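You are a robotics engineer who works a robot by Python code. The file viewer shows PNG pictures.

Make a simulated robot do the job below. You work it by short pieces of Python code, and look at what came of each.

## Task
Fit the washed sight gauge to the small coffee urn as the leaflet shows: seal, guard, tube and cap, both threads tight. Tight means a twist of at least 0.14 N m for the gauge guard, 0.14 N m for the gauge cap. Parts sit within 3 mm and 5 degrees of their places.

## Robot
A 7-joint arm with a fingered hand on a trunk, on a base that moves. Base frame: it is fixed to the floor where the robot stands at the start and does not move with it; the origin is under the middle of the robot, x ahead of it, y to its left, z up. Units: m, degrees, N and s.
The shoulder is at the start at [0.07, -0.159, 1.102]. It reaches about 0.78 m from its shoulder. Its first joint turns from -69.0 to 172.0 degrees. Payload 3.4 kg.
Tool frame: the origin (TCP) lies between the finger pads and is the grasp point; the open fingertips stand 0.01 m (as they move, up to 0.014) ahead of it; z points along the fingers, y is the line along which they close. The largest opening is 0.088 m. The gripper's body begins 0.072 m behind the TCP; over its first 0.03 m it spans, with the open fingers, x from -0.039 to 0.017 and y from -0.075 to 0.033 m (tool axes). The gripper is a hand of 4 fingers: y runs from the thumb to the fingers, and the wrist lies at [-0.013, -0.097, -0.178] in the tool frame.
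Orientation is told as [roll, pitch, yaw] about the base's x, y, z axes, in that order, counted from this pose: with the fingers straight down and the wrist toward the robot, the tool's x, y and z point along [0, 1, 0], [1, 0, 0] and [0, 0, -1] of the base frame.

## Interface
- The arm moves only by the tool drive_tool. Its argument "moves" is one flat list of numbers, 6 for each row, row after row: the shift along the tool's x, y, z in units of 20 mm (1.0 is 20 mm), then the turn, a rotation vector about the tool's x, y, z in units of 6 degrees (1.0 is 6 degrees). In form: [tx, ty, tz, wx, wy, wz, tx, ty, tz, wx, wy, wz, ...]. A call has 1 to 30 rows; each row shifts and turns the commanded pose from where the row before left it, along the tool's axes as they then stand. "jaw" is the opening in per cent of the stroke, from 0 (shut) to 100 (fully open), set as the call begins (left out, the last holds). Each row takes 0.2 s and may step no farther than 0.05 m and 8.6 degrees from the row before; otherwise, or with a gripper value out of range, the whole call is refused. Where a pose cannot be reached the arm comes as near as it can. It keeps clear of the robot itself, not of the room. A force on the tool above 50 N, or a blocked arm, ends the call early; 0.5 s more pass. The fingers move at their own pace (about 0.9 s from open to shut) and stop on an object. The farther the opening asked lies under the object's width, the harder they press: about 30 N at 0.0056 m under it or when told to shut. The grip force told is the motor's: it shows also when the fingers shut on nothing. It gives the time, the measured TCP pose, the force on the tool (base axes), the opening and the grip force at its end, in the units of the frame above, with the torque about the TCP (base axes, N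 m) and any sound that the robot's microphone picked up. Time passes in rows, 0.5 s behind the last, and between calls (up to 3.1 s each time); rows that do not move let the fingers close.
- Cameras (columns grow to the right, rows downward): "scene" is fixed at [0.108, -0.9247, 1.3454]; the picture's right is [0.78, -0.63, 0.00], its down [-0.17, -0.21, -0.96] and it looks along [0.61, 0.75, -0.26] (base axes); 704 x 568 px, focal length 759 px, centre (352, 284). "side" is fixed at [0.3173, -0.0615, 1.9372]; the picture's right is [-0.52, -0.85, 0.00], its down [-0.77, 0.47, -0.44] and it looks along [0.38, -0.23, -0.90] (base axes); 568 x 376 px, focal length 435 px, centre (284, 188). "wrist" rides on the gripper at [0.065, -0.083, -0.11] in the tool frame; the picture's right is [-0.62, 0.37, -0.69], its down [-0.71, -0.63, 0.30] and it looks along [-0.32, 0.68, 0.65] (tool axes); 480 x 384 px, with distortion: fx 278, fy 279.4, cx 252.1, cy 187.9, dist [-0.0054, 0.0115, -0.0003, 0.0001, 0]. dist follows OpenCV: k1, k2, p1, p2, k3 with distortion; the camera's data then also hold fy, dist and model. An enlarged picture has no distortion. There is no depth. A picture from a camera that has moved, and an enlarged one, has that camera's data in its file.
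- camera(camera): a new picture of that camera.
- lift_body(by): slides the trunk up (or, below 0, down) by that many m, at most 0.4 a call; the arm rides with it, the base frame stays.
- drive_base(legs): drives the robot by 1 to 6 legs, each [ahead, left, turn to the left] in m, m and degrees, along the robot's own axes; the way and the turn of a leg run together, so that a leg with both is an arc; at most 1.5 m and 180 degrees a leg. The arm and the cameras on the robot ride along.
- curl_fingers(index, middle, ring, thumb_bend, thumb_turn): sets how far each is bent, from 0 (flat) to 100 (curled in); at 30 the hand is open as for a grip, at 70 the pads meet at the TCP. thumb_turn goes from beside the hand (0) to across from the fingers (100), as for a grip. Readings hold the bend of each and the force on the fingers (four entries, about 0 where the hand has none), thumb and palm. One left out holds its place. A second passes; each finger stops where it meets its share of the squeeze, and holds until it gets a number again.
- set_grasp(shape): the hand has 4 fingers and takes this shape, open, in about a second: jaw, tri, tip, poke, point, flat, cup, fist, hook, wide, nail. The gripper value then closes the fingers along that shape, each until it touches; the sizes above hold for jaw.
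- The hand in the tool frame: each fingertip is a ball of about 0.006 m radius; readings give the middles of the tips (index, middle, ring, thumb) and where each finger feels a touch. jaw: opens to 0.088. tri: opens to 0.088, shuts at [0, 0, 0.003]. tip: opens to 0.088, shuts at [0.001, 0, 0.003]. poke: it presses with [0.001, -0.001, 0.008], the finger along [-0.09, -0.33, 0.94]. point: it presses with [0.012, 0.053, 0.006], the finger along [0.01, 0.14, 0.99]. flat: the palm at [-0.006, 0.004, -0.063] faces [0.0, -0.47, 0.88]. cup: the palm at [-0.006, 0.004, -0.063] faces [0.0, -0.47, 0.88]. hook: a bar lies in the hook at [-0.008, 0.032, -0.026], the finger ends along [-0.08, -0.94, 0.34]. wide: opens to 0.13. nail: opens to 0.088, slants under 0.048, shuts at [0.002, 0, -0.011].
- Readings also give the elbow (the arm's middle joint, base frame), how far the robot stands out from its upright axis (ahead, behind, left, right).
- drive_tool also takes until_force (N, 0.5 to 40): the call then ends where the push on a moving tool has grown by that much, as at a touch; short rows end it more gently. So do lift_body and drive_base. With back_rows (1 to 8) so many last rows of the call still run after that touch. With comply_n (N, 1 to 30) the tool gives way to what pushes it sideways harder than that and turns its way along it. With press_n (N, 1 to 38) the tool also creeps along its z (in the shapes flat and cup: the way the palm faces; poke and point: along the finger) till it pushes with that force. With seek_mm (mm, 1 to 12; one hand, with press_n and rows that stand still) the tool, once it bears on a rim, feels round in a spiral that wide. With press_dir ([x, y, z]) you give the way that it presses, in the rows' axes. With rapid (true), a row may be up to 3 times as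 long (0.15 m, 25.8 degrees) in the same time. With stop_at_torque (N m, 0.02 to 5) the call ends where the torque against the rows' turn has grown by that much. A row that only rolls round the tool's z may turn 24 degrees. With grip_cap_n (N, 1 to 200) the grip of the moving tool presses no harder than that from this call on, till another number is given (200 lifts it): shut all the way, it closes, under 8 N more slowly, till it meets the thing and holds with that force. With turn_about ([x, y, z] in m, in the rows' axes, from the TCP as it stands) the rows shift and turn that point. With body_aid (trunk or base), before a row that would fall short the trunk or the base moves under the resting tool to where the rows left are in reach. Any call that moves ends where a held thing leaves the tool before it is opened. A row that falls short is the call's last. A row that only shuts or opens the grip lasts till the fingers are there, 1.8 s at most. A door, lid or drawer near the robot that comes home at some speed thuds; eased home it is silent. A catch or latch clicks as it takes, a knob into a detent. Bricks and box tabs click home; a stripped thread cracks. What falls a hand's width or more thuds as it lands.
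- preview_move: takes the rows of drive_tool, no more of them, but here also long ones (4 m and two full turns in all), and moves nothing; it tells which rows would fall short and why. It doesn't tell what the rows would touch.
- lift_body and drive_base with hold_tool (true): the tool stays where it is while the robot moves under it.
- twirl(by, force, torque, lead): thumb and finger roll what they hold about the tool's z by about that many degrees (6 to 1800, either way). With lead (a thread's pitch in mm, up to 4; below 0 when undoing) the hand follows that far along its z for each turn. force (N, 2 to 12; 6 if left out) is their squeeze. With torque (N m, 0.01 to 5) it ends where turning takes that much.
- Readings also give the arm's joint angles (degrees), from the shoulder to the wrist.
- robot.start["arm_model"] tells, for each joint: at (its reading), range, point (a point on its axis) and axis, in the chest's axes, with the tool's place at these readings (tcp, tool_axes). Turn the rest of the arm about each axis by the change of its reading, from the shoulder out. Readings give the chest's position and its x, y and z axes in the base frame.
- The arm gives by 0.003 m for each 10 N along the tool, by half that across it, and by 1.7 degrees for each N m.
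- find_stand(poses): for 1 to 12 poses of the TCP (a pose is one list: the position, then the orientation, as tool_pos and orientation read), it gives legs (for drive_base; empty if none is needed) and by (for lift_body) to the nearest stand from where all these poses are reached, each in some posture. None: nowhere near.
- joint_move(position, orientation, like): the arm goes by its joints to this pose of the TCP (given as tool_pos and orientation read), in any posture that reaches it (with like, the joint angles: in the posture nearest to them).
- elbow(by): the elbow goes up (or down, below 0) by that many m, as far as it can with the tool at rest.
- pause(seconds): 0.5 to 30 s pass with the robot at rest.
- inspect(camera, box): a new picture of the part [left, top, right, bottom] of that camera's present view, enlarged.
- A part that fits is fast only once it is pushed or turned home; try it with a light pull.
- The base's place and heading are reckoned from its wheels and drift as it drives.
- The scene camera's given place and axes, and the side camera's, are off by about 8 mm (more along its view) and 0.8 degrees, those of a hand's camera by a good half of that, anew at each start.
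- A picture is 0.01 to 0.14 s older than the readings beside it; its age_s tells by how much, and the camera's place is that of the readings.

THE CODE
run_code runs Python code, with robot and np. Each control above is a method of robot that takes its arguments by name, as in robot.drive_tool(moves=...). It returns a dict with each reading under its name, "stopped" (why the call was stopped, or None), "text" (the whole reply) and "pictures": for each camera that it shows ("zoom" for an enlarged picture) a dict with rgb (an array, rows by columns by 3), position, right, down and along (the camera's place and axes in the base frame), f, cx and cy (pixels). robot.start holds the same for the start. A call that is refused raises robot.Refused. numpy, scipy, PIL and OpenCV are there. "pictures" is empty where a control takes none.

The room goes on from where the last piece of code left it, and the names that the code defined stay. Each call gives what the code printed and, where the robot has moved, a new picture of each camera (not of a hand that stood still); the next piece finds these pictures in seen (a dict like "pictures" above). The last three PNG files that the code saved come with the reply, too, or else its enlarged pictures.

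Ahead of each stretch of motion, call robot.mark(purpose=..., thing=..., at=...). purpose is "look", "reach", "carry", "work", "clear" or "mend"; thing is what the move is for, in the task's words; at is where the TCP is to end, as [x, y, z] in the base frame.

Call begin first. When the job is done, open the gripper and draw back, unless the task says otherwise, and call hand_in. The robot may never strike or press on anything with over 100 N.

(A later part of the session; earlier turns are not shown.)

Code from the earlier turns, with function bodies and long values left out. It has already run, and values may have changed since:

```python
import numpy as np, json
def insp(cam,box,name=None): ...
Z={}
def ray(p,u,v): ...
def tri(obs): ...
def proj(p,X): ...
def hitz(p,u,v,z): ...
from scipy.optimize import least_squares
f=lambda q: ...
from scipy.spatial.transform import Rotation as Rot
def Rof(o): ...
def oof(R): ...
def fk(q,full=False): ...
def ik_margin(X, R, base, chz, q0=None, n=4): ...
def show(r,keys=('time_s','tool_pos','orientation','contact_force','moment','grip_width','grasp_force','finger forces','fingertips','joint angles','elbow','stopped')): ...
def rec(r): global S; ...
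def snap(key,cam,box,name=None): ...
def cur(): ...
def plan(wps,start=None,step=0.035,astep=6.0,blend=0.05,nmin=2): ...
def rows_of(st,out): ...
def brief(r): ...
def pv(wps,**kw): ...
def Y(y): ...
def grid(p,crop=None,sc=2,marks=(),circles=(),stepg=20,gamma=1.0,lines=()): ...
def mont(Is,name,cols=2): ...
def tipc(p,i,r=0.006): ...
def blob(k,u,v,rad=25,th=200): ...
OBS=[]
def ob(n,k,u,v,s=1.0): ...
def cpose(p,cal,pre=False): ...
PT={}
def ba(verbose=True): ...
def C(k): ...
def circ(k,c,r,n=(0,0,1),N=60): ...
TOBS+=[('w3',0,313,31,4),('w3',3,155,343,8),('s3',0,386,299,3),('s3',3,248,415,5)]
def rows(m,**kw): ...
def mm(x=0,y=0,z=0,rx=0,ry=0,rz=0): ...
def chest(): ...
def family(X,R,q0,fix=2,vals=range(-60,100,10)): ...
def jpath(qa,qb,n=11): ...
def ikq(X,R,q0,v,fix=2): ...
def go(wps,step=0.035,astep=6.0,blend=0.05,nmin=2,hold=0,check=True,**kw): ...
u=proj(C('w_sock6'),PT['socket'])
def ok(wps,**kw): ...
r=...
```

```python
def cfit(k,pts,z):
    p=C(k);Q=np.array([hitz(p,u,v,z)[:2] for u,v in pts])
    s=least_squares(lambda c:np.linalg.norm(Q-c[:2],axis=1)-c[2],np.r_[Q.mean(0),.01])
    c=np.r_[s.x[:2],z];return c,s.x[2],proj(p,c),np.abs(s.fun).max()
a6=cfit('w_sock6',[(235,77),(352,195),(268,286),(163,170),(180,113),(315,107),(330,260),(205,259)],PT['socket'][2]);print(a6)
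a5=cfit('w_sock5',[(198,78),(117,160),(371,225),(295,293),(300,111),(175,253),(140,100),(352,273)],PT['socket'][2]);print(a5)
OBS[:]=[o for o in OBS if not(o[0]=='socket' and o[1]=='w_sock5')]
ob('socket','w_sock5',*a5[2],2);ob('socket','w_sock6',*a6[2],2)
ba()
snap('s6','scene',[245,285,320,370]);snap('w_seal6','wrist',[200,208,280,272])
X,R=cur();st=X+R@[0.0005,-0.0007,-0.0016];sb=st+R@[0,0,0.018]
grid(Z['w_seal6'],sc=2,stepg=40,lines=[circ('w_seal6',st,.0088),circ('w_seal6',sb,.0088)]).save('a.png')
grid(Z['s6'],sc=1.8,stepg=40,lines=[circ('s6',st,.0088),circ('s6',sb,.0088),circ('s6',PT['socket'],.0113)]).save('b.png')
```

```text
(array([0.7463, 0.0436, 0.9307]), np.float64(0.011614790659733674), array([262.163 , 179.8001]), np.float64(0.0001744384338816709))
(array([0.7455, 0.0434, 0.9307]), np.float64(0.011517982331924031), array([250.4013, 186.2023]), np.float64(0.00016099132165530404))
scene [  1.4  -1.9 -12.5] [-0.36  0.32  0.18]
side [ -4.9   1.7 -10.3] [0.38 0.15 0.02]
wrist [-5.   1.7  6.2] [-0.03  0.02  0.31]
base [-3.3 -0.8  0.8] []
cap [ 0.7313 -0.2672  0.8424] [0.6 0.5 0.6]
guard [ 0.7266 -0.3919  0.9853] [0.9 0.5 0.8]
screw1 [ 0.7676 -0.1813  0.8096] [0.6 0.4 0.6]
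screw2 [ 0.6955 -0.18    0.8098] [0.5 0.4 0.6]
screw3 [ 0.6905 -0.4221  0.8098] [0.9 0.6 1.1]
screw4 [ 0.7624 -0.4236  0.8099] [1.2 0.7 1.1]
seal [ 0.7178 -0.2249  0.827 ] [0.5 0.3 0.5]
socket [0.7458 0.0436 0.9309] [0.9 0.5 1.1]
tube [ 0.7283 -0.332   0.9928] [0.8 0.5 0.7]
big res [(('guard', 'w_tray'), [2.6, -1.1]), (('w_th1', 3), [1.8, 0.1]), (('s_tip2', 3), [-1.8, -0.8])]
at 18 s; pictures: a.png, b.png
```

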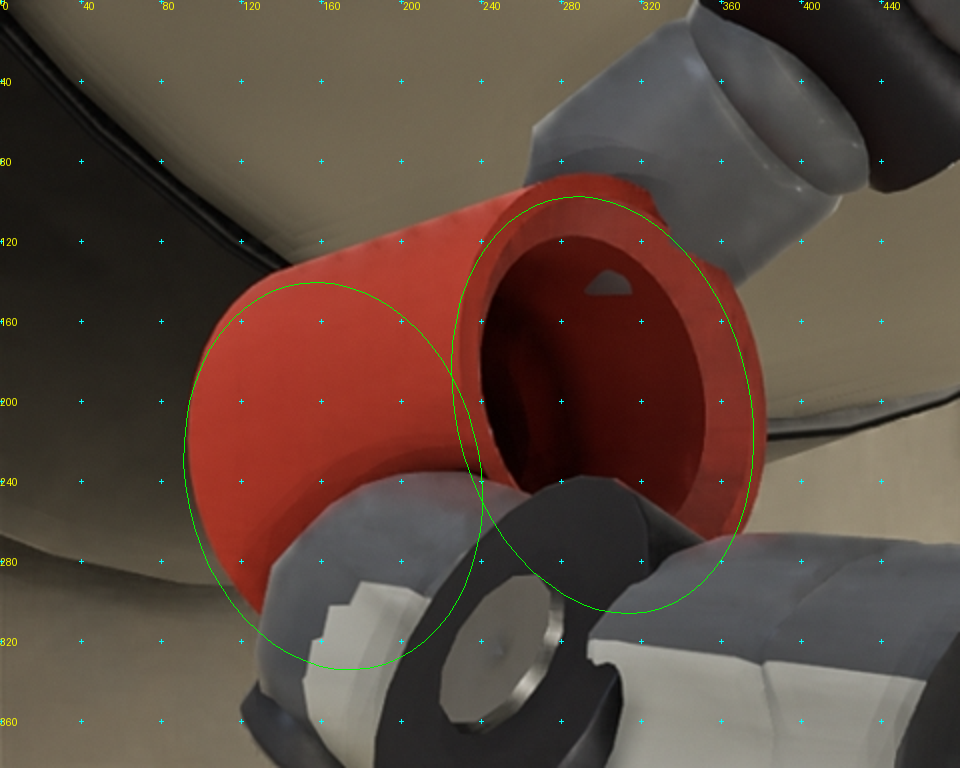

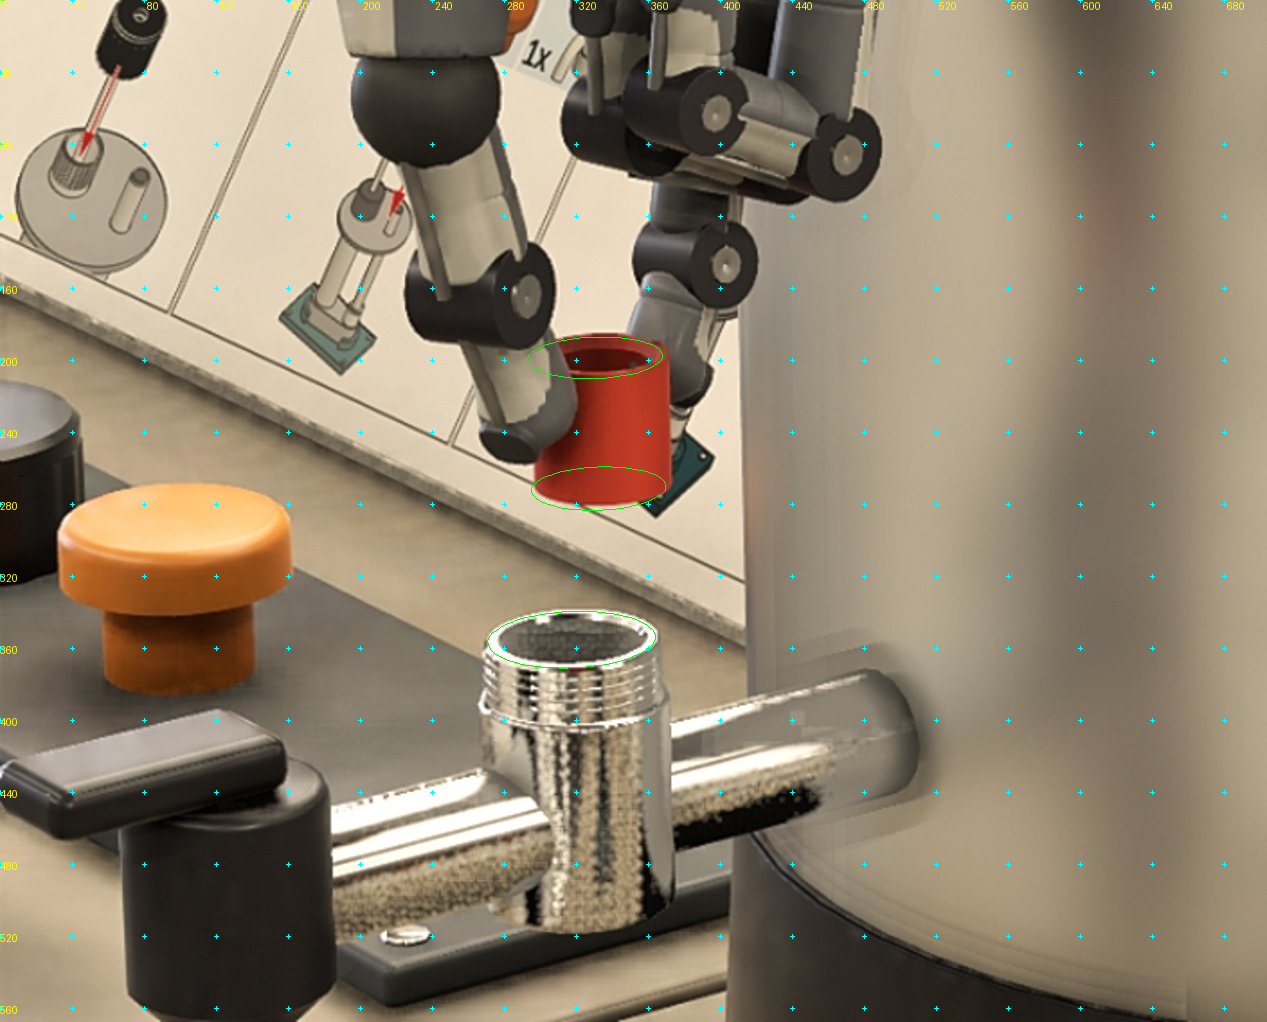

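```python
def wp(yaw,pit,zl=0.936):
    T=PT['socket']-Y(yaw)@[0.0005,0.0001,0]
    w=[([0.739,0.032,0.972],Rof([0,pit,(12+yaw)/2])),([T[0],T[1],0.96],Y(yaw)),([T[0],T[1],0.951],Y(yaw))]
    return w
for yaw in (15,12,9):
  for pit in (0,-2,-4):
    w=wp(yaw,pit);print(yaw,pit,ok(w,step=0.012,astep=3,blend=0.01),ok(w+[(np.array(w[-1][0])-[0,0,0.018],Y(yaw))],step=0.012,astep=3,blend=0.01))
family([0.7458,0.0431,0.945],Y(12),[120,5,37,93,72,32,-87],vals=range(5,30,5))
```

```text
15 0 (6, 'every row is in reach') (8, 'every row is in reach')
15 -2 (6, 'every row is in reach') (8, 'every row is in reach')
15 -4 (6, 'every row is in reach') (8, 'every row is in reach')
12 0 (6, 'every row is in reach') (8, "would fall short: row 6 (row 6: the arm would meet the robot's body; short by 0.011 m and 0.0 degrees; another posture of the arm ")
12 -2 (6, 'every row is in reach') (8, "would fall short: row 7 (row 7: the arm would meet the robot's body; short by 0.006 m and 0.0 degrees; another posture of the arm ")
12 -4 (6, "would fall short: row 3 (row 3: the arm would meet the robot's body; short by 0.012 m and 1.0 degrees; another posture of the arm ") (8, "would fall short: row 3 (row 3: the arm would meet the robot's body; short by 0.011 m and 2.0 degrees; another posture of the arm ")
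9 0 (6, "would fall short: row 4, 5, 6 (row 4: the arm would meet the robot's body; short by 0.011 m and 1.0 degrees; the last pose is in r") (8, "would fall short: row 4, 5, 6, 7, 8 (row 4: the arm would meet the robot's body; short by 0.009 m and 1.0 degrees; another posture")
9 -2 (6, "would fall short: row 3 (row 3: the arm would meet the robot's body; short by 0.012 m and 1.0 degrees; the last pose is in reach w") (8, "would fall short: row 3, 6, 7, 8 (row 3: the arm would meet the robot's body; short by 0.01 m and 1.0 degrees; another posture of ")
9 -4 (6, "would fall short: row 2, 3 (row 2: the arm would meet the robot's body; short by 0.004 m and 1.0 degrees; the last pose is in reac") (8, "would fall short: row 3 (row 3: the arm would meet the robot's body; short by 0.011 m and 2.0 degrees; another posture of the arm ")
   [132. -21.   5.  95. -63.   4.  75.] err 0.0 margin 2 elbow [ 0.461 -0.015  1.343]
   [131. -15.  10.  95.  42.   2. -36.] err 0.0 margin 8 elbow [ 0.469 -0.04   1.346]
   [130. -10.  15.  95.  72.   8. -72.] err 0.0 margin 13 elbow [ 0.477 -0.065  1.345]
   [128.  -4.  20.  95.  76.  13. -80.] err 0.0 margin 19 elbow [ 0.485 -0.09   1.341]
   [126.   1.  25.  95.  75.  18. -85.] err 0.0 margin 24 elbow [ 0.491 -0.113  1.334]
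at 18 s; pictures: scene, wrist, side
```

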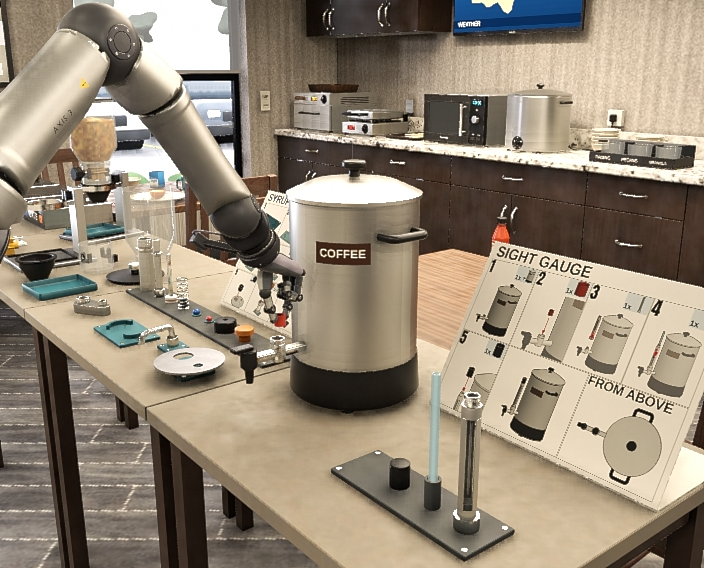

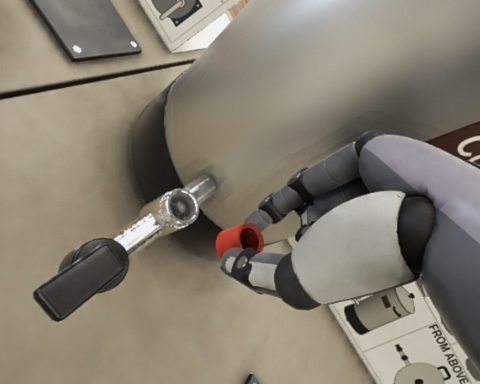

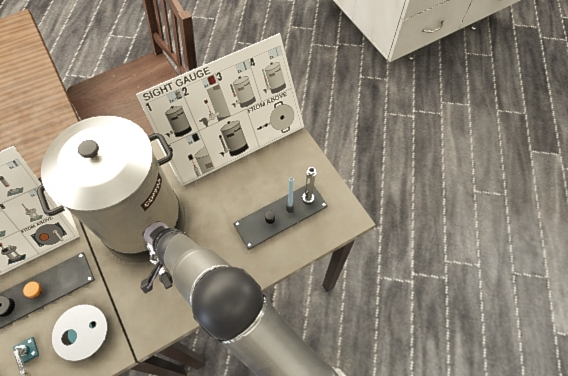

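```python
robot.mark(purpose='carry',thing='seal',at=[0.7458,0.0432,0.94])
go(wp(16,0),step=0.012,astep=3,blend=0.01,until_force=4)
snap('w7','wrist',[185,205,285,285]);snap('s7','scene',[250,305,310,365])
X,R=cur();st=X+R@[0.0005,0.0001,-0.002];sb=st+R@[0,0,0.018];print(sb-PT['socket'])
grid(Z['w7'],sc=2,stepg=40,lines=[circ('w7',st,.0088),circ('w7',sb,.0088),circ('w7',PT['socket'],.0116)]).save('a.png')
grid(Z['s7'],sc=1.5,stepg=40,lines=[circ('s7',st,.0088),circ('s7',sb,.0088),circ('s7',PT['socket'],.0116)]).save('b.png')
```

```text
{'time_s': 20.2, 'stopped': None, 'tool_pos': [0.7458, 0.0437, 0.9506], 'orientation': [0.0, -0.3, 16.0], 'contact_force': [-0.6, -0.3, -0.3], 'moment': [-0.03, 0.03, 0.03], 'grip_width': 0.0131, 'grasp_force': 5.0, 'finger forces': [4.7, 0.0, 0.0, 0.1, 4.7, 0.1], 'joint angles': [132.2, -15.3, 9.3, 95.0, 138.6, -2.4, -135.5]}
tips [-0.0005, 0.0124, 0.0033] [-0.0013, -0.0134, 0.0024]
  >> touch: [[-0.0006, 0.0077, 0.0028], -, -, [-0.0001, -0.0097, 0.002]]
  >> joints allow a turn about the tool's z of: [0.0, -30.0]
[-0.      0.0007  0.0037]
at 20 s; pictures: scene, wrist, side, a.png, b.png
```

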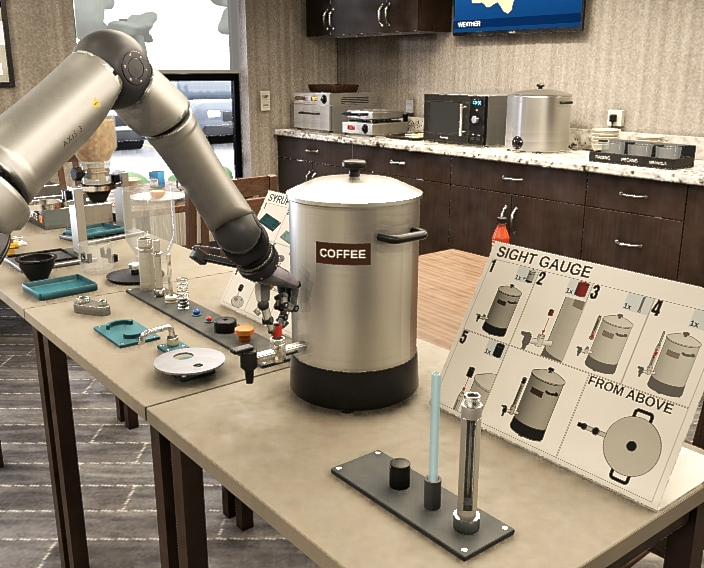

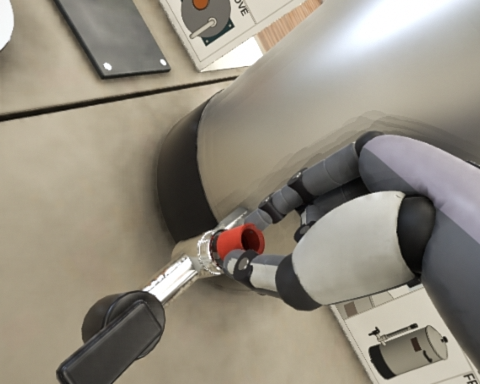

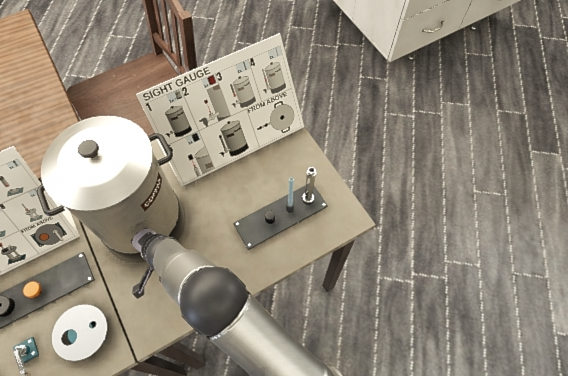

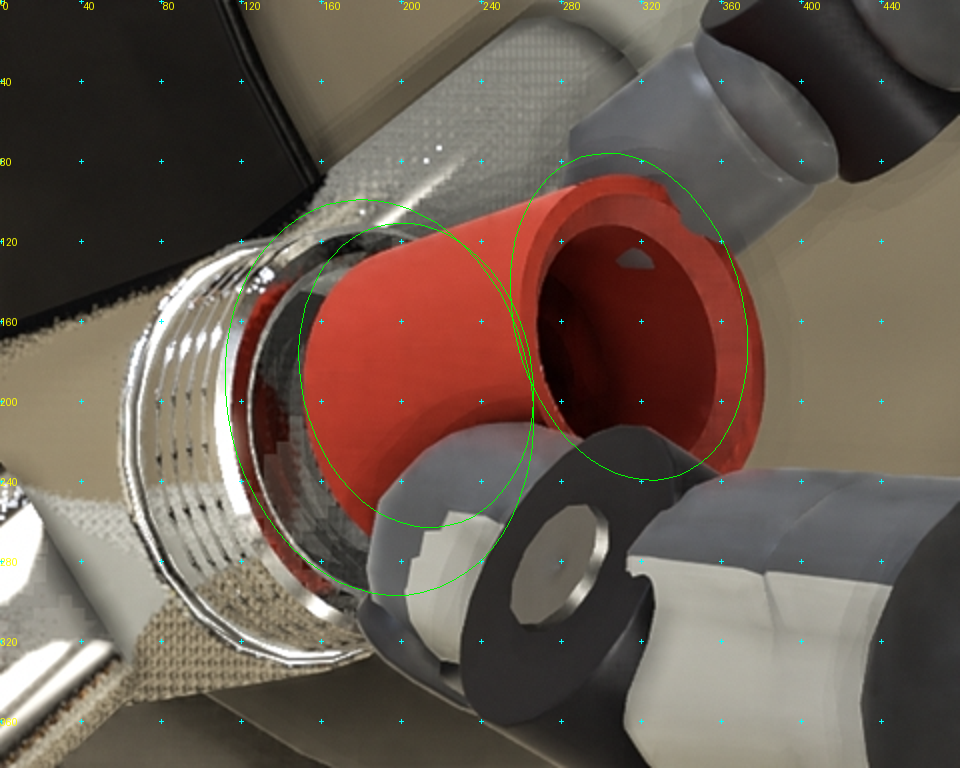

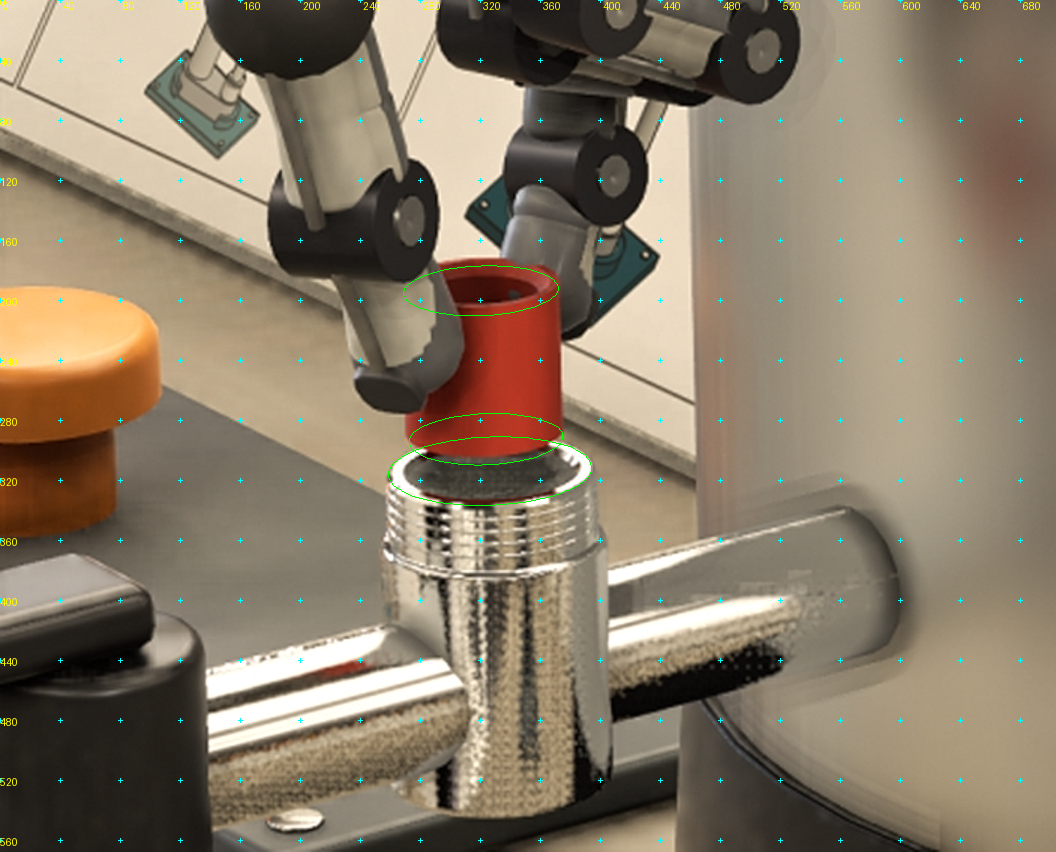

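```python
for k in ['w_tray1','w2','w3','w4','w5','w_sock6','w_seal6','w7']:
    p=Z[k];X,R=p['tool'];print(k,R.T@(p['position']-X),R.T@p['along'],R.T@p['right'],p['age_s'])
r=robot.camera(camera='wrist');print([k for k in r]);print({k:v for k,v in r['pictures']['wrist'].items() if k!='rgb'});print(Z['w7']['position'])
```

```text
w_tray1 [ 0.0661 -0.082  -0.1101] [-0.3244  0.6831  0.6543] [-0.619   0.3698 -0.6929] 0.035
w2 [ 0.0635 -0.0821 -0.1109] [-0.3242  0.6835  0.654 ] [-0.6218  0.3669 -0.6918] 0.037
w3 [ 0.0638 -0.0815 -0.1106] [-0.3228  0.6841  0.6541] [-0.6218  0.3678 -0.6915] 0.034
w4 [ 0.0643 -0.0814 -0.1098] [-0.3232  0.6841  0.6539] [-0.621   0.3681 -0.6919] 0.023
w5 [ 0.0662 -0.0815 -0.1098] [-0.3274  0.682   0.6539] [-0.6191  0.368  -0.6937] 0.02
w_sock6 [ 0.0653 -0.0811 -0.1109] [-0.3242  0.6832  0.6544] [-0.6203  0.3687 -0.6923] 0.043
w_seal6 [ 0.0653 -0.0813 -0.1108] [-0.3243  0.684   0.6535] [-0.6196  0.3684 -0.6929] 0.045
w7 [ 0.0649 -0.0825 -0.112 ] [-0.3249  0.6822  0.6551] [-0.621   0.3686 -0.6918] 0.022
['stopped', 'text', 'taken', 'pictures']
{'position': array([0.648 , 0.0832, 1.0622]), 'right': array([ 0.522 , -0.4963,  0.6937]), 'down': array([-0.4089, -0.8593, -0.3073]), 'along': array([ 0.7486, -0.1233, -0.6515]), 'f': 278.0, 'cx': 252.1, 'cy': 187.9, 'fy': 279.4, 'dist': array([-0.0054,  0.0115, -0.0003,  0.0001,  0.    ]), 'model': 'radial', 'age_s': 0.022}
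[0.648  0.0832 1.0622]
at 20 s; pictures: none, as the robot has not moved
```

```python
robot.mark(purpose='work',thing='seal',at=[0.7463,0.043,0.939])
X,R=cur();d=R.T@np.array([0.5,-0.75,-1.5])
m=[mm(*d)]+[mm(*(R.T@np.array([0,0,-1.5])))]*9
print(robot.preview_move(moves=[float(v) for v in np.ravel(m)])['text'][:60])
rows(m,until_force=3)
snap('w8','wrist',[185,205,285,285],'a');snap('s8','scene',[250,305,310,365],'b')
```

```text
every row is in reach
fingertips at the last pose, as now be
{'time_s': 22.6, 'stopped': None, 'tool_pos': [0.7452, 0.0428, 0.9388], 'orientation': [0.0, -0.4, 15.9], 'contact_force': [-0.2, -0.2, 3.4], 'moment': [-0.02, 0.0, -0.02], 'grip_width': 0.0141, 'grasp_force': 5.4, 'finger forces': [5.7, 0.1, 0.0, 0.0, 5.0, 0.0], 'joint angles': [130.3, -17.3, 7.3, 94.4, 139.1, -4.6, -134.3]}
tips [-0.0005, 0.0124, 0.0033] [0.0013, -0.0138, 0.0023]
  >> touch: [[-0.0005, 0.0089, 0.0042], -, -, [0.0014, -0.0089, 0.0026]]
  >> joints allow a turn about the tool's z of: [0.0, -30.0]
at 23 s; pictures: scene, wrist, side, a.png, b.png
```

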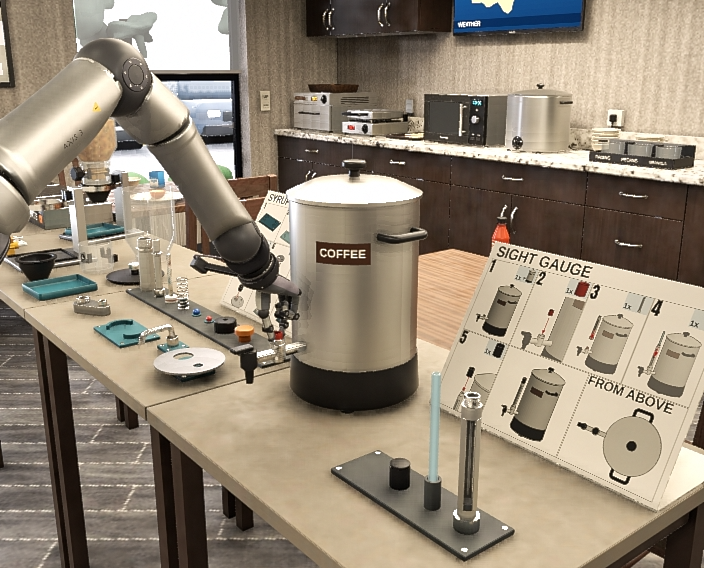

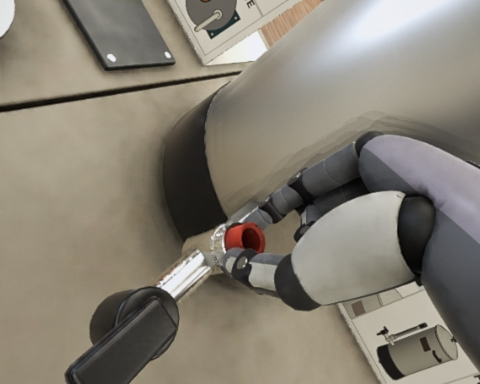

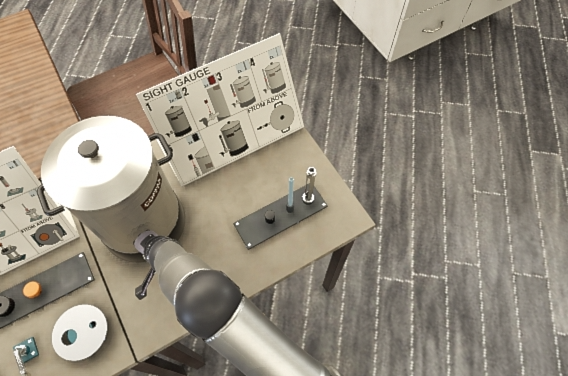

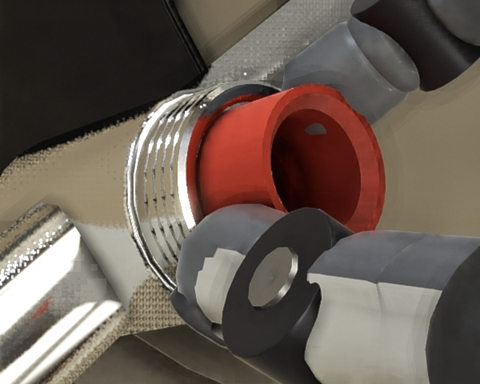

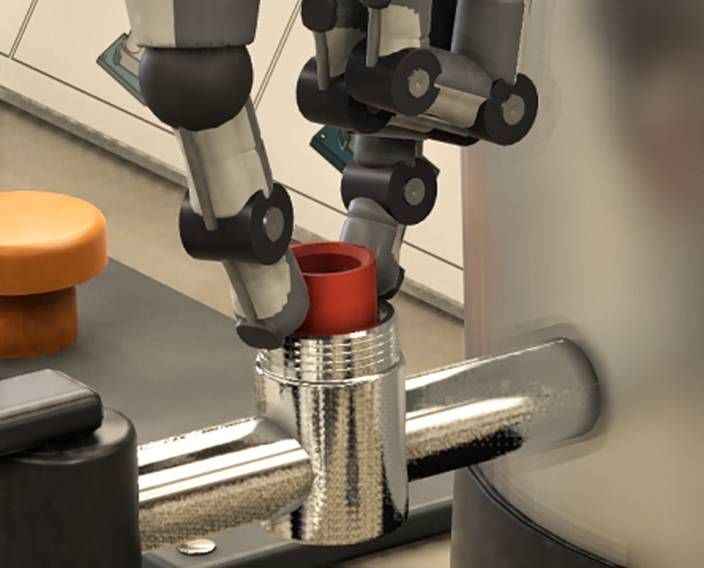

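```python
for k,fl,rimc in (('w_sock6',[(297,205),(281,160),(240,128),(210,118),(288,250)],a6[0]),('w_sock5',[(180,142),(240,154),(290,186),(320,245),(140,152)],a5[0])):
    p=C(k)
    s=least_squares(lambda q:[np.linalg.norm(hitz(p,u,v,q[0])[:2]-rimc[:2])-q[1] for u,v in fl],[0.923,0.009]);print(k,(rimc[2]-s.x[0])*1000,s.x[1]*1000,s.fun*1000)
p=C('s8')
def zat(p,u,v,xy):
    o,d=ray(p,u,v);t=((np.array(xy[:2])-o[:2])@d[:2])/(d[:2]@d[:2]);X=o+t*d
    return X[2],(np.cross(d[:2]/np.linalg.norm(d[:2]),(X-np.r_[xy[:2],0])[:2]))*-1
print(zat(p,324,259,PT['socket']),zat(p,327,315,PT['socket']))
```

```text
w_sock6 8.625101391712352 9.561645610750256 [ 0.1162  0.0633 -0.3241  0.0784  0.0662]
w_sock5 7.835758625869493 9.608232111836195 [ 0.0266 -0.0251  0.1118 -0.2864  0.1732]
(np.float64(0.9408265493985408), np.float64(-0.0001135596311491798)) (np.float64(0.9306171739153586), np.float64(0.00011346310129535652))
at 23 s; pictures: none, as the robot has not moved
```

```python
X,R=cur()
robot.mark(purpose='clear',thing='seal',at=[0.70,-0.01,1.01])
st,out=plan([(X+[0,0,0.03],Y(16)),([0.695,-0.03,1.02],Y(16))],cur(),step=0.025,blend=0.015)
m=mm(0,0,-1)+mm()+rows_of((X+[0,0,0.001],R),out)
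t=robot.preview_move(moves=m)['text'];print(t)
if 'every row' in t:
    rows(m,jaw=34)
    snap('s9','scene',[250,305,310,365],'a');snap('s_g1','scene',[440,380,500,440]);snap('s_g2','scene',[435,480,495,545])
    mont([grid(Z[k],sc=1,stepg=40) for k in ('s_g1','s_g2')],'b')
```

```text
every row is in reach
fingertips at the last pose, as now bent (base frame): [[0.708, -0.026, 1.014], [0.696, -0.037, 1.065], [0.698, -0.051, 1.071], [0.682, -0.033, 1.015]]
{'time_s': 25.9, 'stopped': None, 'tool_pos': [0.6967, -0.0282, 1.0187], 'orientation': [0.0, 0.6, 15.9], 'contact_force': [-0.4, 1.3, -0.4], 'moment': [0.0, -0.02, -0.01], 'grip_width': 0.0301, 'grasp_force': 0.0, 'finger forces': [0.0, 0.0, 0.0, 0.0, 0.0, 0.0], 'joint angles': [148.8, 0.2, 10.1, 113.0, 127.5, 0.0, -136.7]}
tips [-0.0001, 0.0212, 0.0029] [0.0, -0.0221, 0.0022]
  >> joints allow a turn about the tool's z of: [20.0, -20.0]
at 26 s; pictures: scene, wrist, side, a.png, b.png
```

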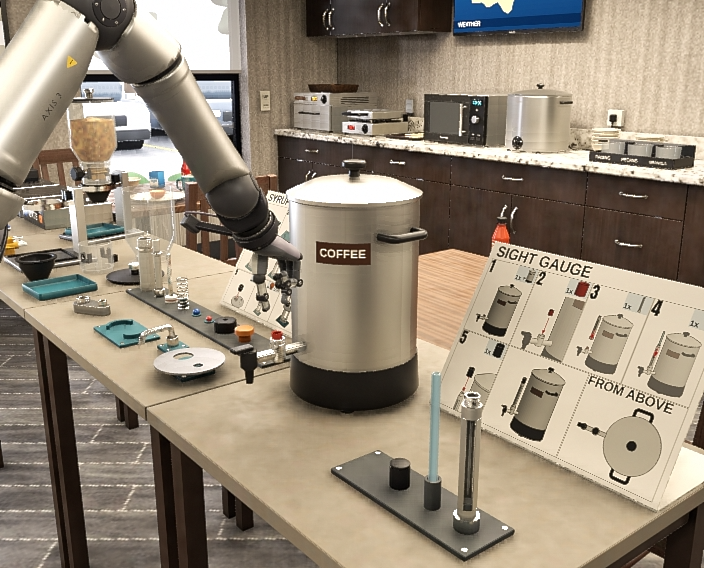

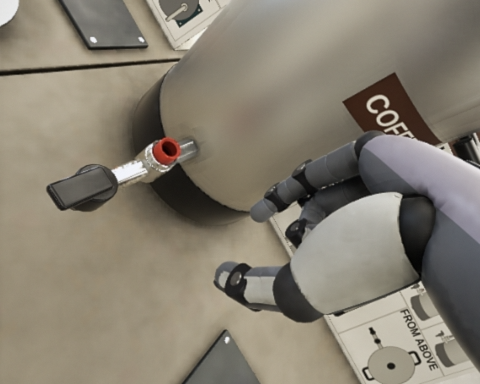

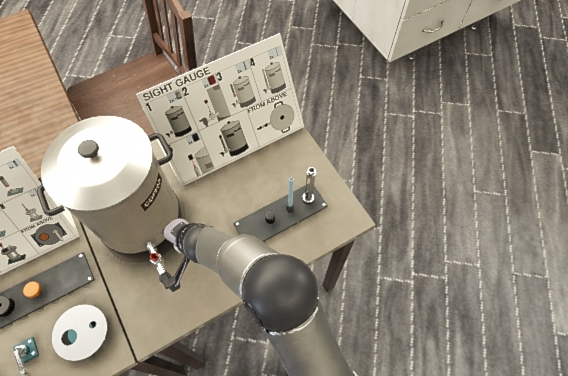

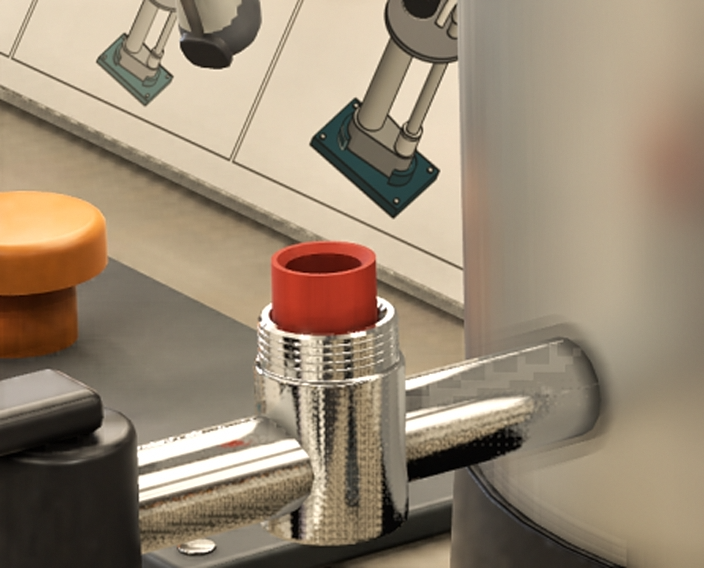

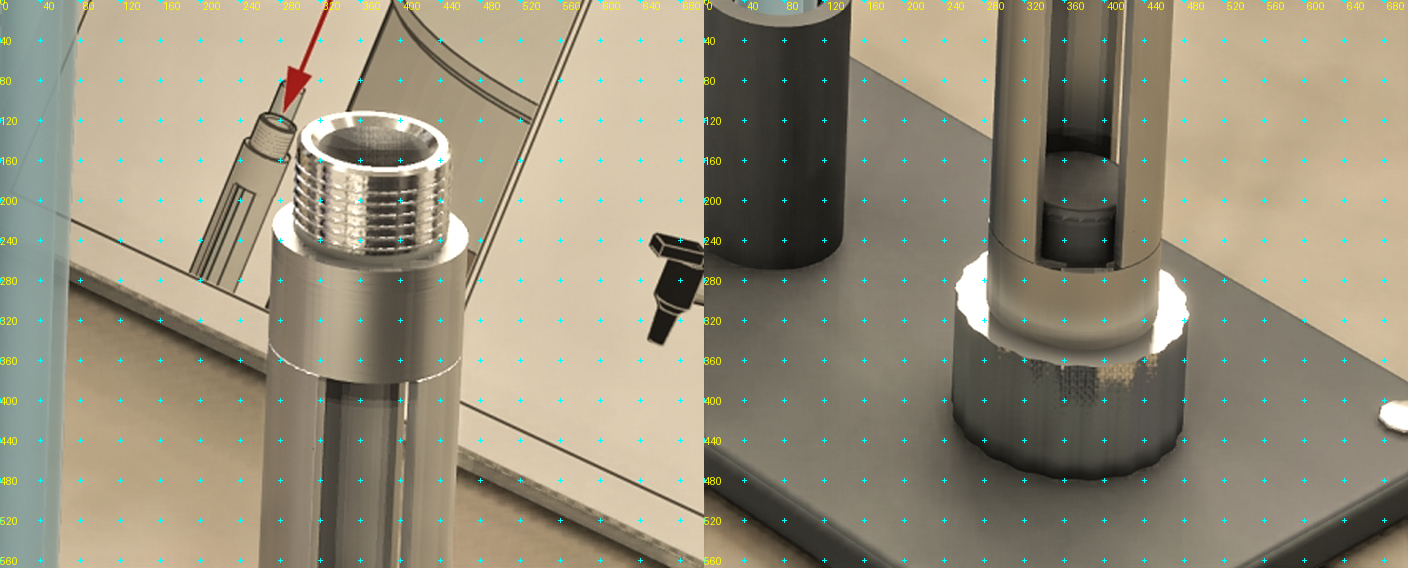

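```python
import warnings;warnings.filterwarnings('ignore')
g=PT['guard']
for nm,k,u,v in (('top','s_g1',374,140),('collar top','s_g1',369,231),('collar bot','s_g1',364,346),('peg top','s_g2',374,182),('nut top','s_g2',367,305),('nut bot','s_g2',363,413)):
    print(nm,zat(C(k),u,v,g))
for k,w in (('s_g1',155),('s_g1',195),('s_g2',232)):
    p=C(k);print('dia',w/p['f']*((g-p['position'])@p['along'] if k=='s_g1' else (g-[0,0,.16]-p['position'])@p['along'])*0.99)
print(S['elbow'],S['chest position'])
X,R=cur();family(X,R,[140,15,20,113,80,15,-90],vals=range(0,70,10))
for yaw in (-10,-30):
    print('guard',yaw);family([0.7266,-0.392,0.97],Y(yaw),[130,60,20,90,40,30,-80],vals=range(0,80,15))
print('top');family([0.7458,0.0436,1.09],Y(-5),[127,18,58,92,92,53,-115],vals=range(30,100,15))
```

```text
top (np.float64(0.9857800323209327), np.float64(0.0006933419227631473))
collar top (np.float64(0.9735622621935074), np.float64(0.0005815661414051335))
collar bot (np.float64(0.958003291125707), np.float64(0.0006008557529859321))
peg top (np.float64(0.8458636900714436), np.float64(0.0006251003647413398))
nut top (np.float64(0.8263644151545796), np.float64(0.00042029303168430066))
nut bot (np.float64(0.8090901717504918), np.float64(0.0005366035754814632))
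dia 0.018939064568750028
dia 0.023826565102621003
dia 0.032210501256911016
[0.4182, -0.1142, 1.4148] [0.1794, 0.0386, 1.1909]
   [150. -16.  -0. 113.  95. -16. -93.] err 0.0 margin 7 elbow [ 0.408 -0.042  1.41 ]
   [149.   0.  10. 113.  51.  -0. -61.] err 0.0 margin 21 elbow [ 0.418 -0.115  1.416]
   [ 145.   15.   20.  113.   85.   14. -105.] err 0.0 margin 25 elbow [ 0.428 -0.181  1.399]
   [ 139.   26.   30.  113.   81.   27. -109.] err 0.0 margin 31 elbow [ 0.436 -0.231  1.369]
   [ 132.   35.   40.  113.   77.   36. -113.] err 0.0 margin 31 elbow [ 0.442 -0.264  1.336]
   [ 125.   41.   50.  113.   74.   44. -116.] err 0.0 margin 31 elbow [ 0.445 -0.286  1.304]
   [ 117.   45.   60.  113.   71.   51. -119.] err 0.0 margin 31 elbow [ 0.448 -0.3    1.274]
guard -10
   [ 139.   51.    0.   83.  127.   17. -172.] err 0.0 margin 0 elbow [ 0.386 -0.336  1.305]
   [ 136.   62.   15.   83.  103.   27. -159.] err 0.0 margin 13 elbow [ 0.363 -0.363  1.27 ]
   [ 129.   70.   30.   83.   92.   34. -158.] err 0.0 margin 14 elbow [ 0.351 -0.376  1.242]
   [ 119.   74.   45.   83.   87.   39. -158.] err 0.0 margin 14 elbow [ 0.345 -0.382  1.221]
   [ 108.   76.   60.   83.   83.   43. -158.] err 0.0 margin 14 elbow [ 0.341 -0.384  1.206]
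   [  96.   77.   75.   83.   80.   46. -159.] err 0.0 margin 13 elbow [ 0.339 -0.385  1.193]
guard -30
   [ 139.   46.    0.   87.   91.   23. -116.] err 0.0 margin 31 elbow [ 0.398 -0.321  1.317]
   [ 136.   59.   15.   87.   80.   35. -118.] err 0.0 margin 34 elbow [ 0.374 -0.354  1.28 ]
   [ 129.   67.   30.   87.   73.   43. -121.] err 0.0 margin 41 elbow [ 0.361 -0.37   1.249]
   [ 119.   71.   45.   87.   69.   48. -124.] err 0.0 margin 48 elbow [ 0.354 -0.377  1.226]
   [ 108.   74.   60.   87.   66.   52. -126.] err 0.0 margin 46 elbow [ 0.35  -0.381  1.209]
   [  96.   75.   75.   87.   63.   55. -127.] err 0.0 margin 45 elbow [ 0.348 -0.382  1.194]
top
   [ 144.    0.   30.   93.  116.   36. -108.] err 0.0 margin 23 elbow [ 0.433 -0.107  1.404]
   [ 135.   12.   45.   93.   97.   50. -102.] err 0.0 margin 35 elbow [ 0.46  -0.16   1.373]
   [ 124.   20.   60.   93.   85.   62. -101.] err 0.0 margin 43 elbow [ 0.481 -0.193  1.332]
   [ 113.   25.   75.   93.   74.   73. -104.] err 0.0 margin 42 elbow [ 0.497 -0.212  1.287]
   [ 101.   26.   90.   93.   65.   83. -107.] err 0.0 margin 32 elbow [ 0.508 -0.217  1.241]
at 26 s; pictures: none, as the robot has not moved
```

```python
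G=[0.722,-0.392,1.04]
qb=ikq(G,Y(-25),[132,62,25,88,75,40,-122],25);print(qb.round(0));jpath(S['joint angles'],qb,11)
def simq(q0,poses):
    c,A=chest();q=np.array(q0,float)
    for X,R in poses:
        Xc=A.T@(X-c);Rc=A.T@R
        for it in range(8):
            x,r=fk(q);e=np.r_[Xc-x,Rot.from_matrix(Rc@r.T).as_rotvec()*.3]
            J=np.zeros((6,7))
            for j in range(7):
                d=np.zeros(7);d[j]=.01;x2,r2=fk(q+d);J[:,j]=np.r_[x2-x,Rot.from_matrix(r2@r.T).as_rotvec()*.3]/np.radians(.01)
            q=q+np.degrees(J.T@np.linalg.solve(J@J.T+1e-4*np.eye(6),e))
    return q
st,out=plan([([0.7266,-0.392,0.97],Y(-25))],(np.array(G),Y(-25)));q=simq(qb,out);print(q.round(0))
st,out=plan([([0.7266,-0.392,1.04],Y(-25)),([0.66,-0.33,1.08],Y(-22)),([0.70,0,1.125],Y(-8)),([0.7458,0.0436,1.11],Y(-5))],out[-1]);q=simq(q,out);print(q.round(0))
```

```text
[ 144.   67.   25.   88.   83.   48. -135.]
   [ 0.697 -0.028  1.019] [-0.  0. 16.] urn clear 0.066 low 1.001
   [ 0.71  -0.043  1.031] [ 1.  0. 15.] urn clear 0.06 low 1.013
   [ 0.723 -0.064  1.043] [ 1. -1. 13.] urn clear 0.057 low 1.025
   [ 0.736 -0.09   1.053] [ 1. -1. 10.] urn clear 0.062 low 1.035
   [ 0.747 -0.121  1.062] [ 1. -2.  7.] urn clear 0.076 low 1.044
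   [ 0.755 -0.158  1.068] [ 1. -3.  4.] urn clear 0.1 low 1.05
   [ 0.76  -0.199  1.071] [ 1. -3. -1.] urn clear 0.135 low 1.053
   [ 0.76  -0.244  1.07 ] [ 1. -3. -6.] urn clear 0.177 low 1.052
   [ 0.754 -0.292  1.065] [  1.  -2. -12.] urn clear 0.211 low 1.047
   [ 0.742 -0.342  1.055] [  1.  -2. -18.] urn clear 0.243 low 1.037
   [ 0.722 -0.392  1.04 ] [  0.   0. -25.] urn clear 0.28 low 1.022
[ 132.   65.   24.   86.   79.   38. -128.]
[ 132.   16.   52.   92.   94.   57. -104.]
at 26 s; pictures: none, as the robot has not moved
```

```python
robot.mark(purpose='reach',thing='gauge guard',at=[0.7266,-0.392,0.97])
G=[0.725,-0.392,1.025]
qb=ikq(G,Y(-25),[132,62,25,88,75,40,-122],25)
r=rec(robot.joint_move(position=G,orientation=[0,0,-25],like=[float(x) for x in qb]));brief(r);print(r['elbow'])
snap('w10','wrist',[150,200,270,296]);snap('s10','scene',[425,320,525,420])
grid(Z['w10'],sc=2,stepg=40,lines=[circ('w10',PT['guard'],.0095),circ('w10',PT['guard']-[0,0,.012],.012)]).save('a.png')
grid(Z['s10'],sc=1.5,stepg=40,circles=[tipc(C('s10'),0),tipc(C('s10'),3)],lines=[circ('s10',PT['guard'],.0095)]).save('b.png')
```

```text
{'time_s': 28.5, 'stopped': None, 'tool_pos': [0.7251, -0.3927, 1.0259], 'orientation': [0.0, 0.1, -24.7], 'contact_force': [-0.1, 0.5, -0.1], 'moment': [0.02, 0.02, 0.03], 'grip_width': 0.0301, 'grasp_force': 0.1, 'finger forces': [0.0, 0.0, 0.0, 0.0, 0.0, 0.0], 'joint angles': [141.4, 66.5, 24.5, 87.4, 83.0, 45.7, -134.2]}
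tips [-0.0001, 0.0212, 0.0029] [0.0, -0.0221, 0.0022]
[0.346, -0.3698, 1.2707]
at 28 s; pictures: scene, wrist, side, a.png, b.png
```

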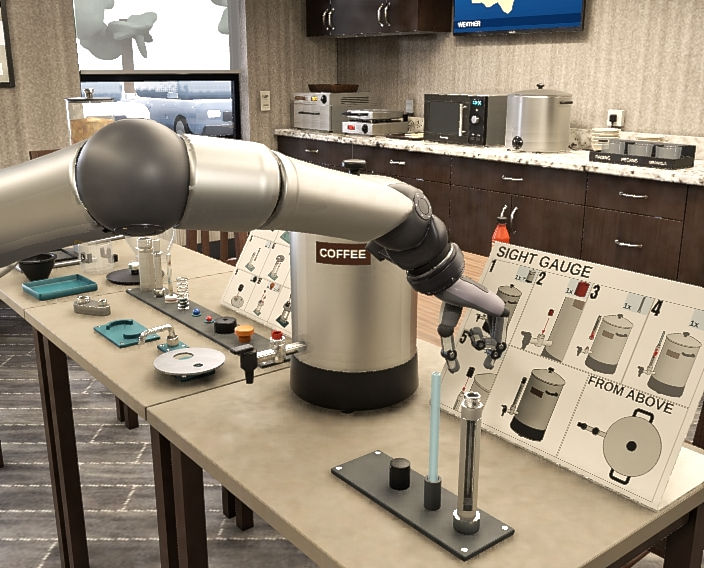

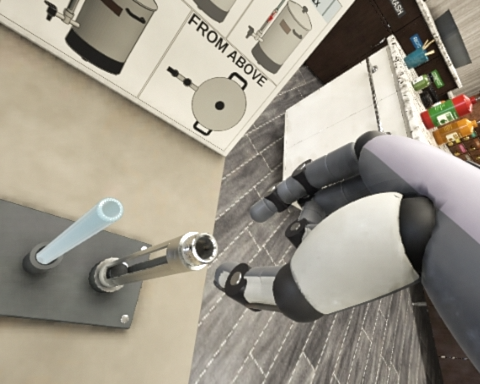

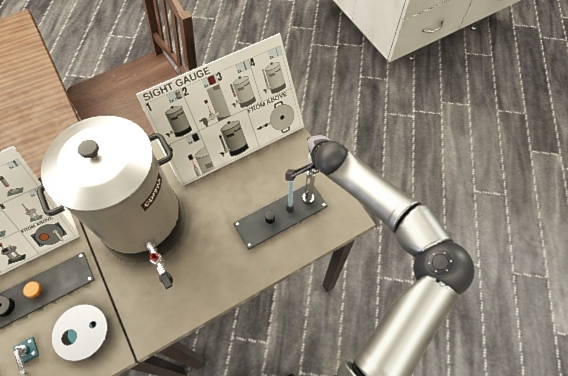

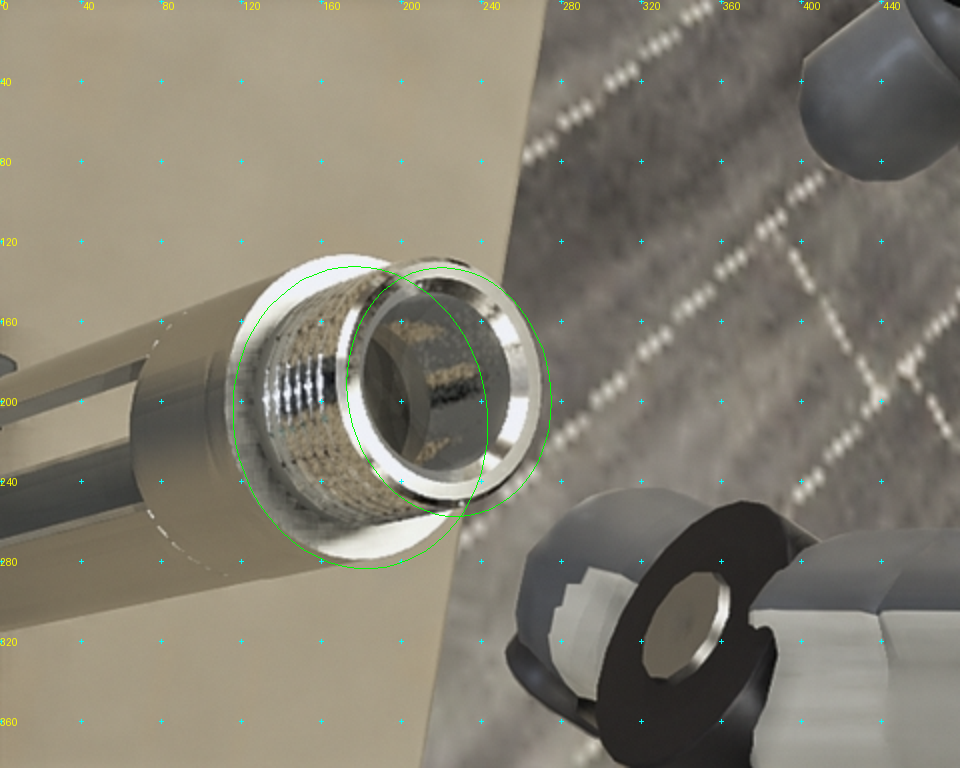

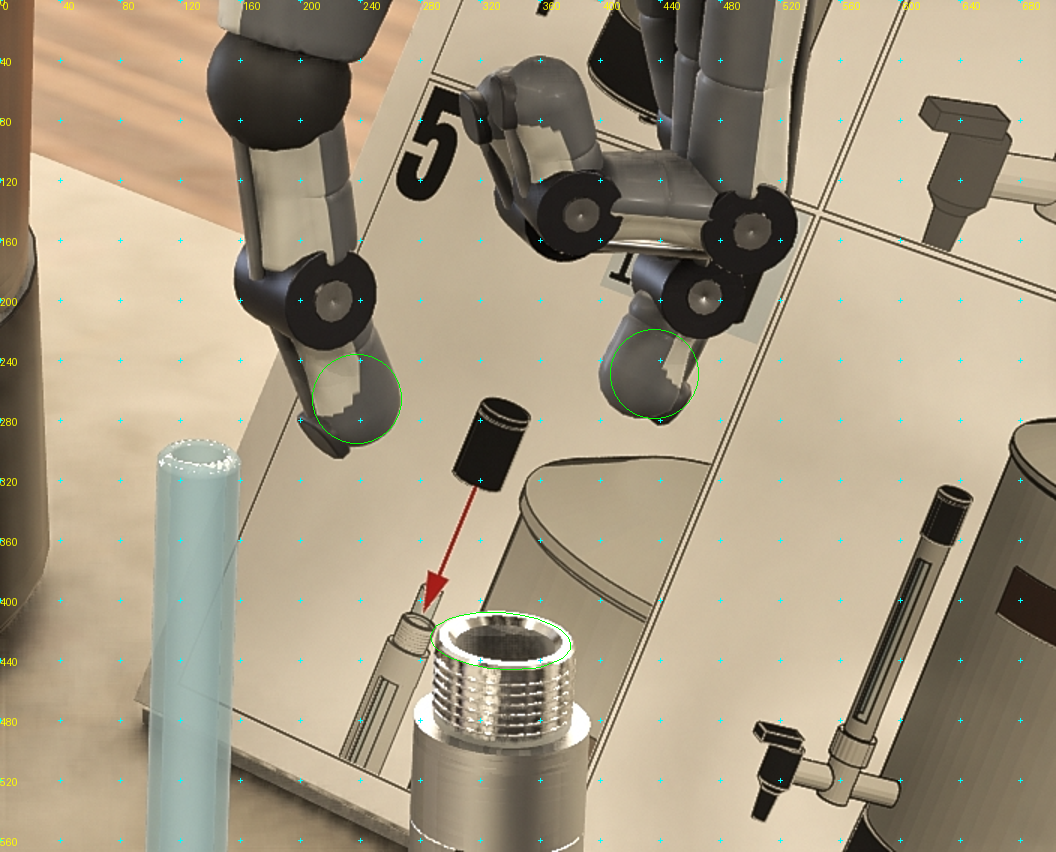

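```python
u=proj(C('w10'),PT['guard']);ob('guard','w10',u[0]-3,u[1]-5.5,1.5)
ob('guard','s_g1',374,140,1.5)
snap('w_tube10','wrist',[80,185,140,233]);u=proj(C('w_tube10'),PT['tube']);print(u)
ob('tube','s10',131.5,304,1.5)
TOBS+=[('s10',0,429,249,3),('s10',3,237,265,3),('w10',0,440,50,4)]
import inspect as _i
MOUNT=[np.array([0.0649,-0.0817,-0.1106])]
ks=['w_tray1','w2','w3','w4','w5','w_sock6','w7','w10']
MR=Rot.from_matrix([Z[k]['tool'][1].T@np.c_[Z[k]['right'],Z[k]['down'],Z[k]['along']] for k in ks]).mean().as_matrix()
_cpose=cpose
def fixmount(p,wt=0.6):
    if p['cam']!='wrist' or 'tool' not in p: return p
    X,R=p['tool'];Cm=R@MR;Cd=np.c_[p['right'],p['down'],p['along']]
    Cn=Rot.from_matrix([Cm,Cd]).mean(weights=[wt+1e-9,1-wt+1e-9]).as_matrix()
    return dict(p,position=wt*(X+R@MOUNT[0])+(1-wt)*p['position'],right=Cn[:,0],down=Cn[:,1],along=Cn[:,2])
FM={}
WT=[0.6]
def cpose(p,cal,pre=False):
    key=(id(p),WT[0])
    if key not in FM: FM[key]=(p,fixmount(p,WT[0]))
    return _cpose(FM[key][1],cal,pre)
def rms():
    return np.sqrt(np.mean([np.sum(((proj(C(k),PT[n])-[u,v])*((PT[n]-Z[k]['position'])@Z[k]['along'])/Z[k]['f'])**2) for n,k,u,v,s in OBS if Z[k]['cam']=='wrist' and k not in('w_tray','w_tray1')]))*1000
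for w in (0,0.5,1.0):
    WT[0]=w;ba(False);print(w,rms(),PT['guard'],PT['socket'])
grid(Z['w_tube10'],sc=1.5,stepg=40,marks=[u]).save('a.png')
```

```text
[270.3187 203.0678]
0 0.5263811814766229 [ 0.7276 -0.3921  0.9852] [0.7457 0.0435 0.9316]
0.5 0.33751708676653336 [ 0.7275 -0.3925  0.9854] [0.745  0.0431 0.9319]
1.0 0.48407330463032755 [ 0.7274 -0.3928  0.9856] [0.7443 0.0427 0.9323]
at 28 s; pictures: a.png
```

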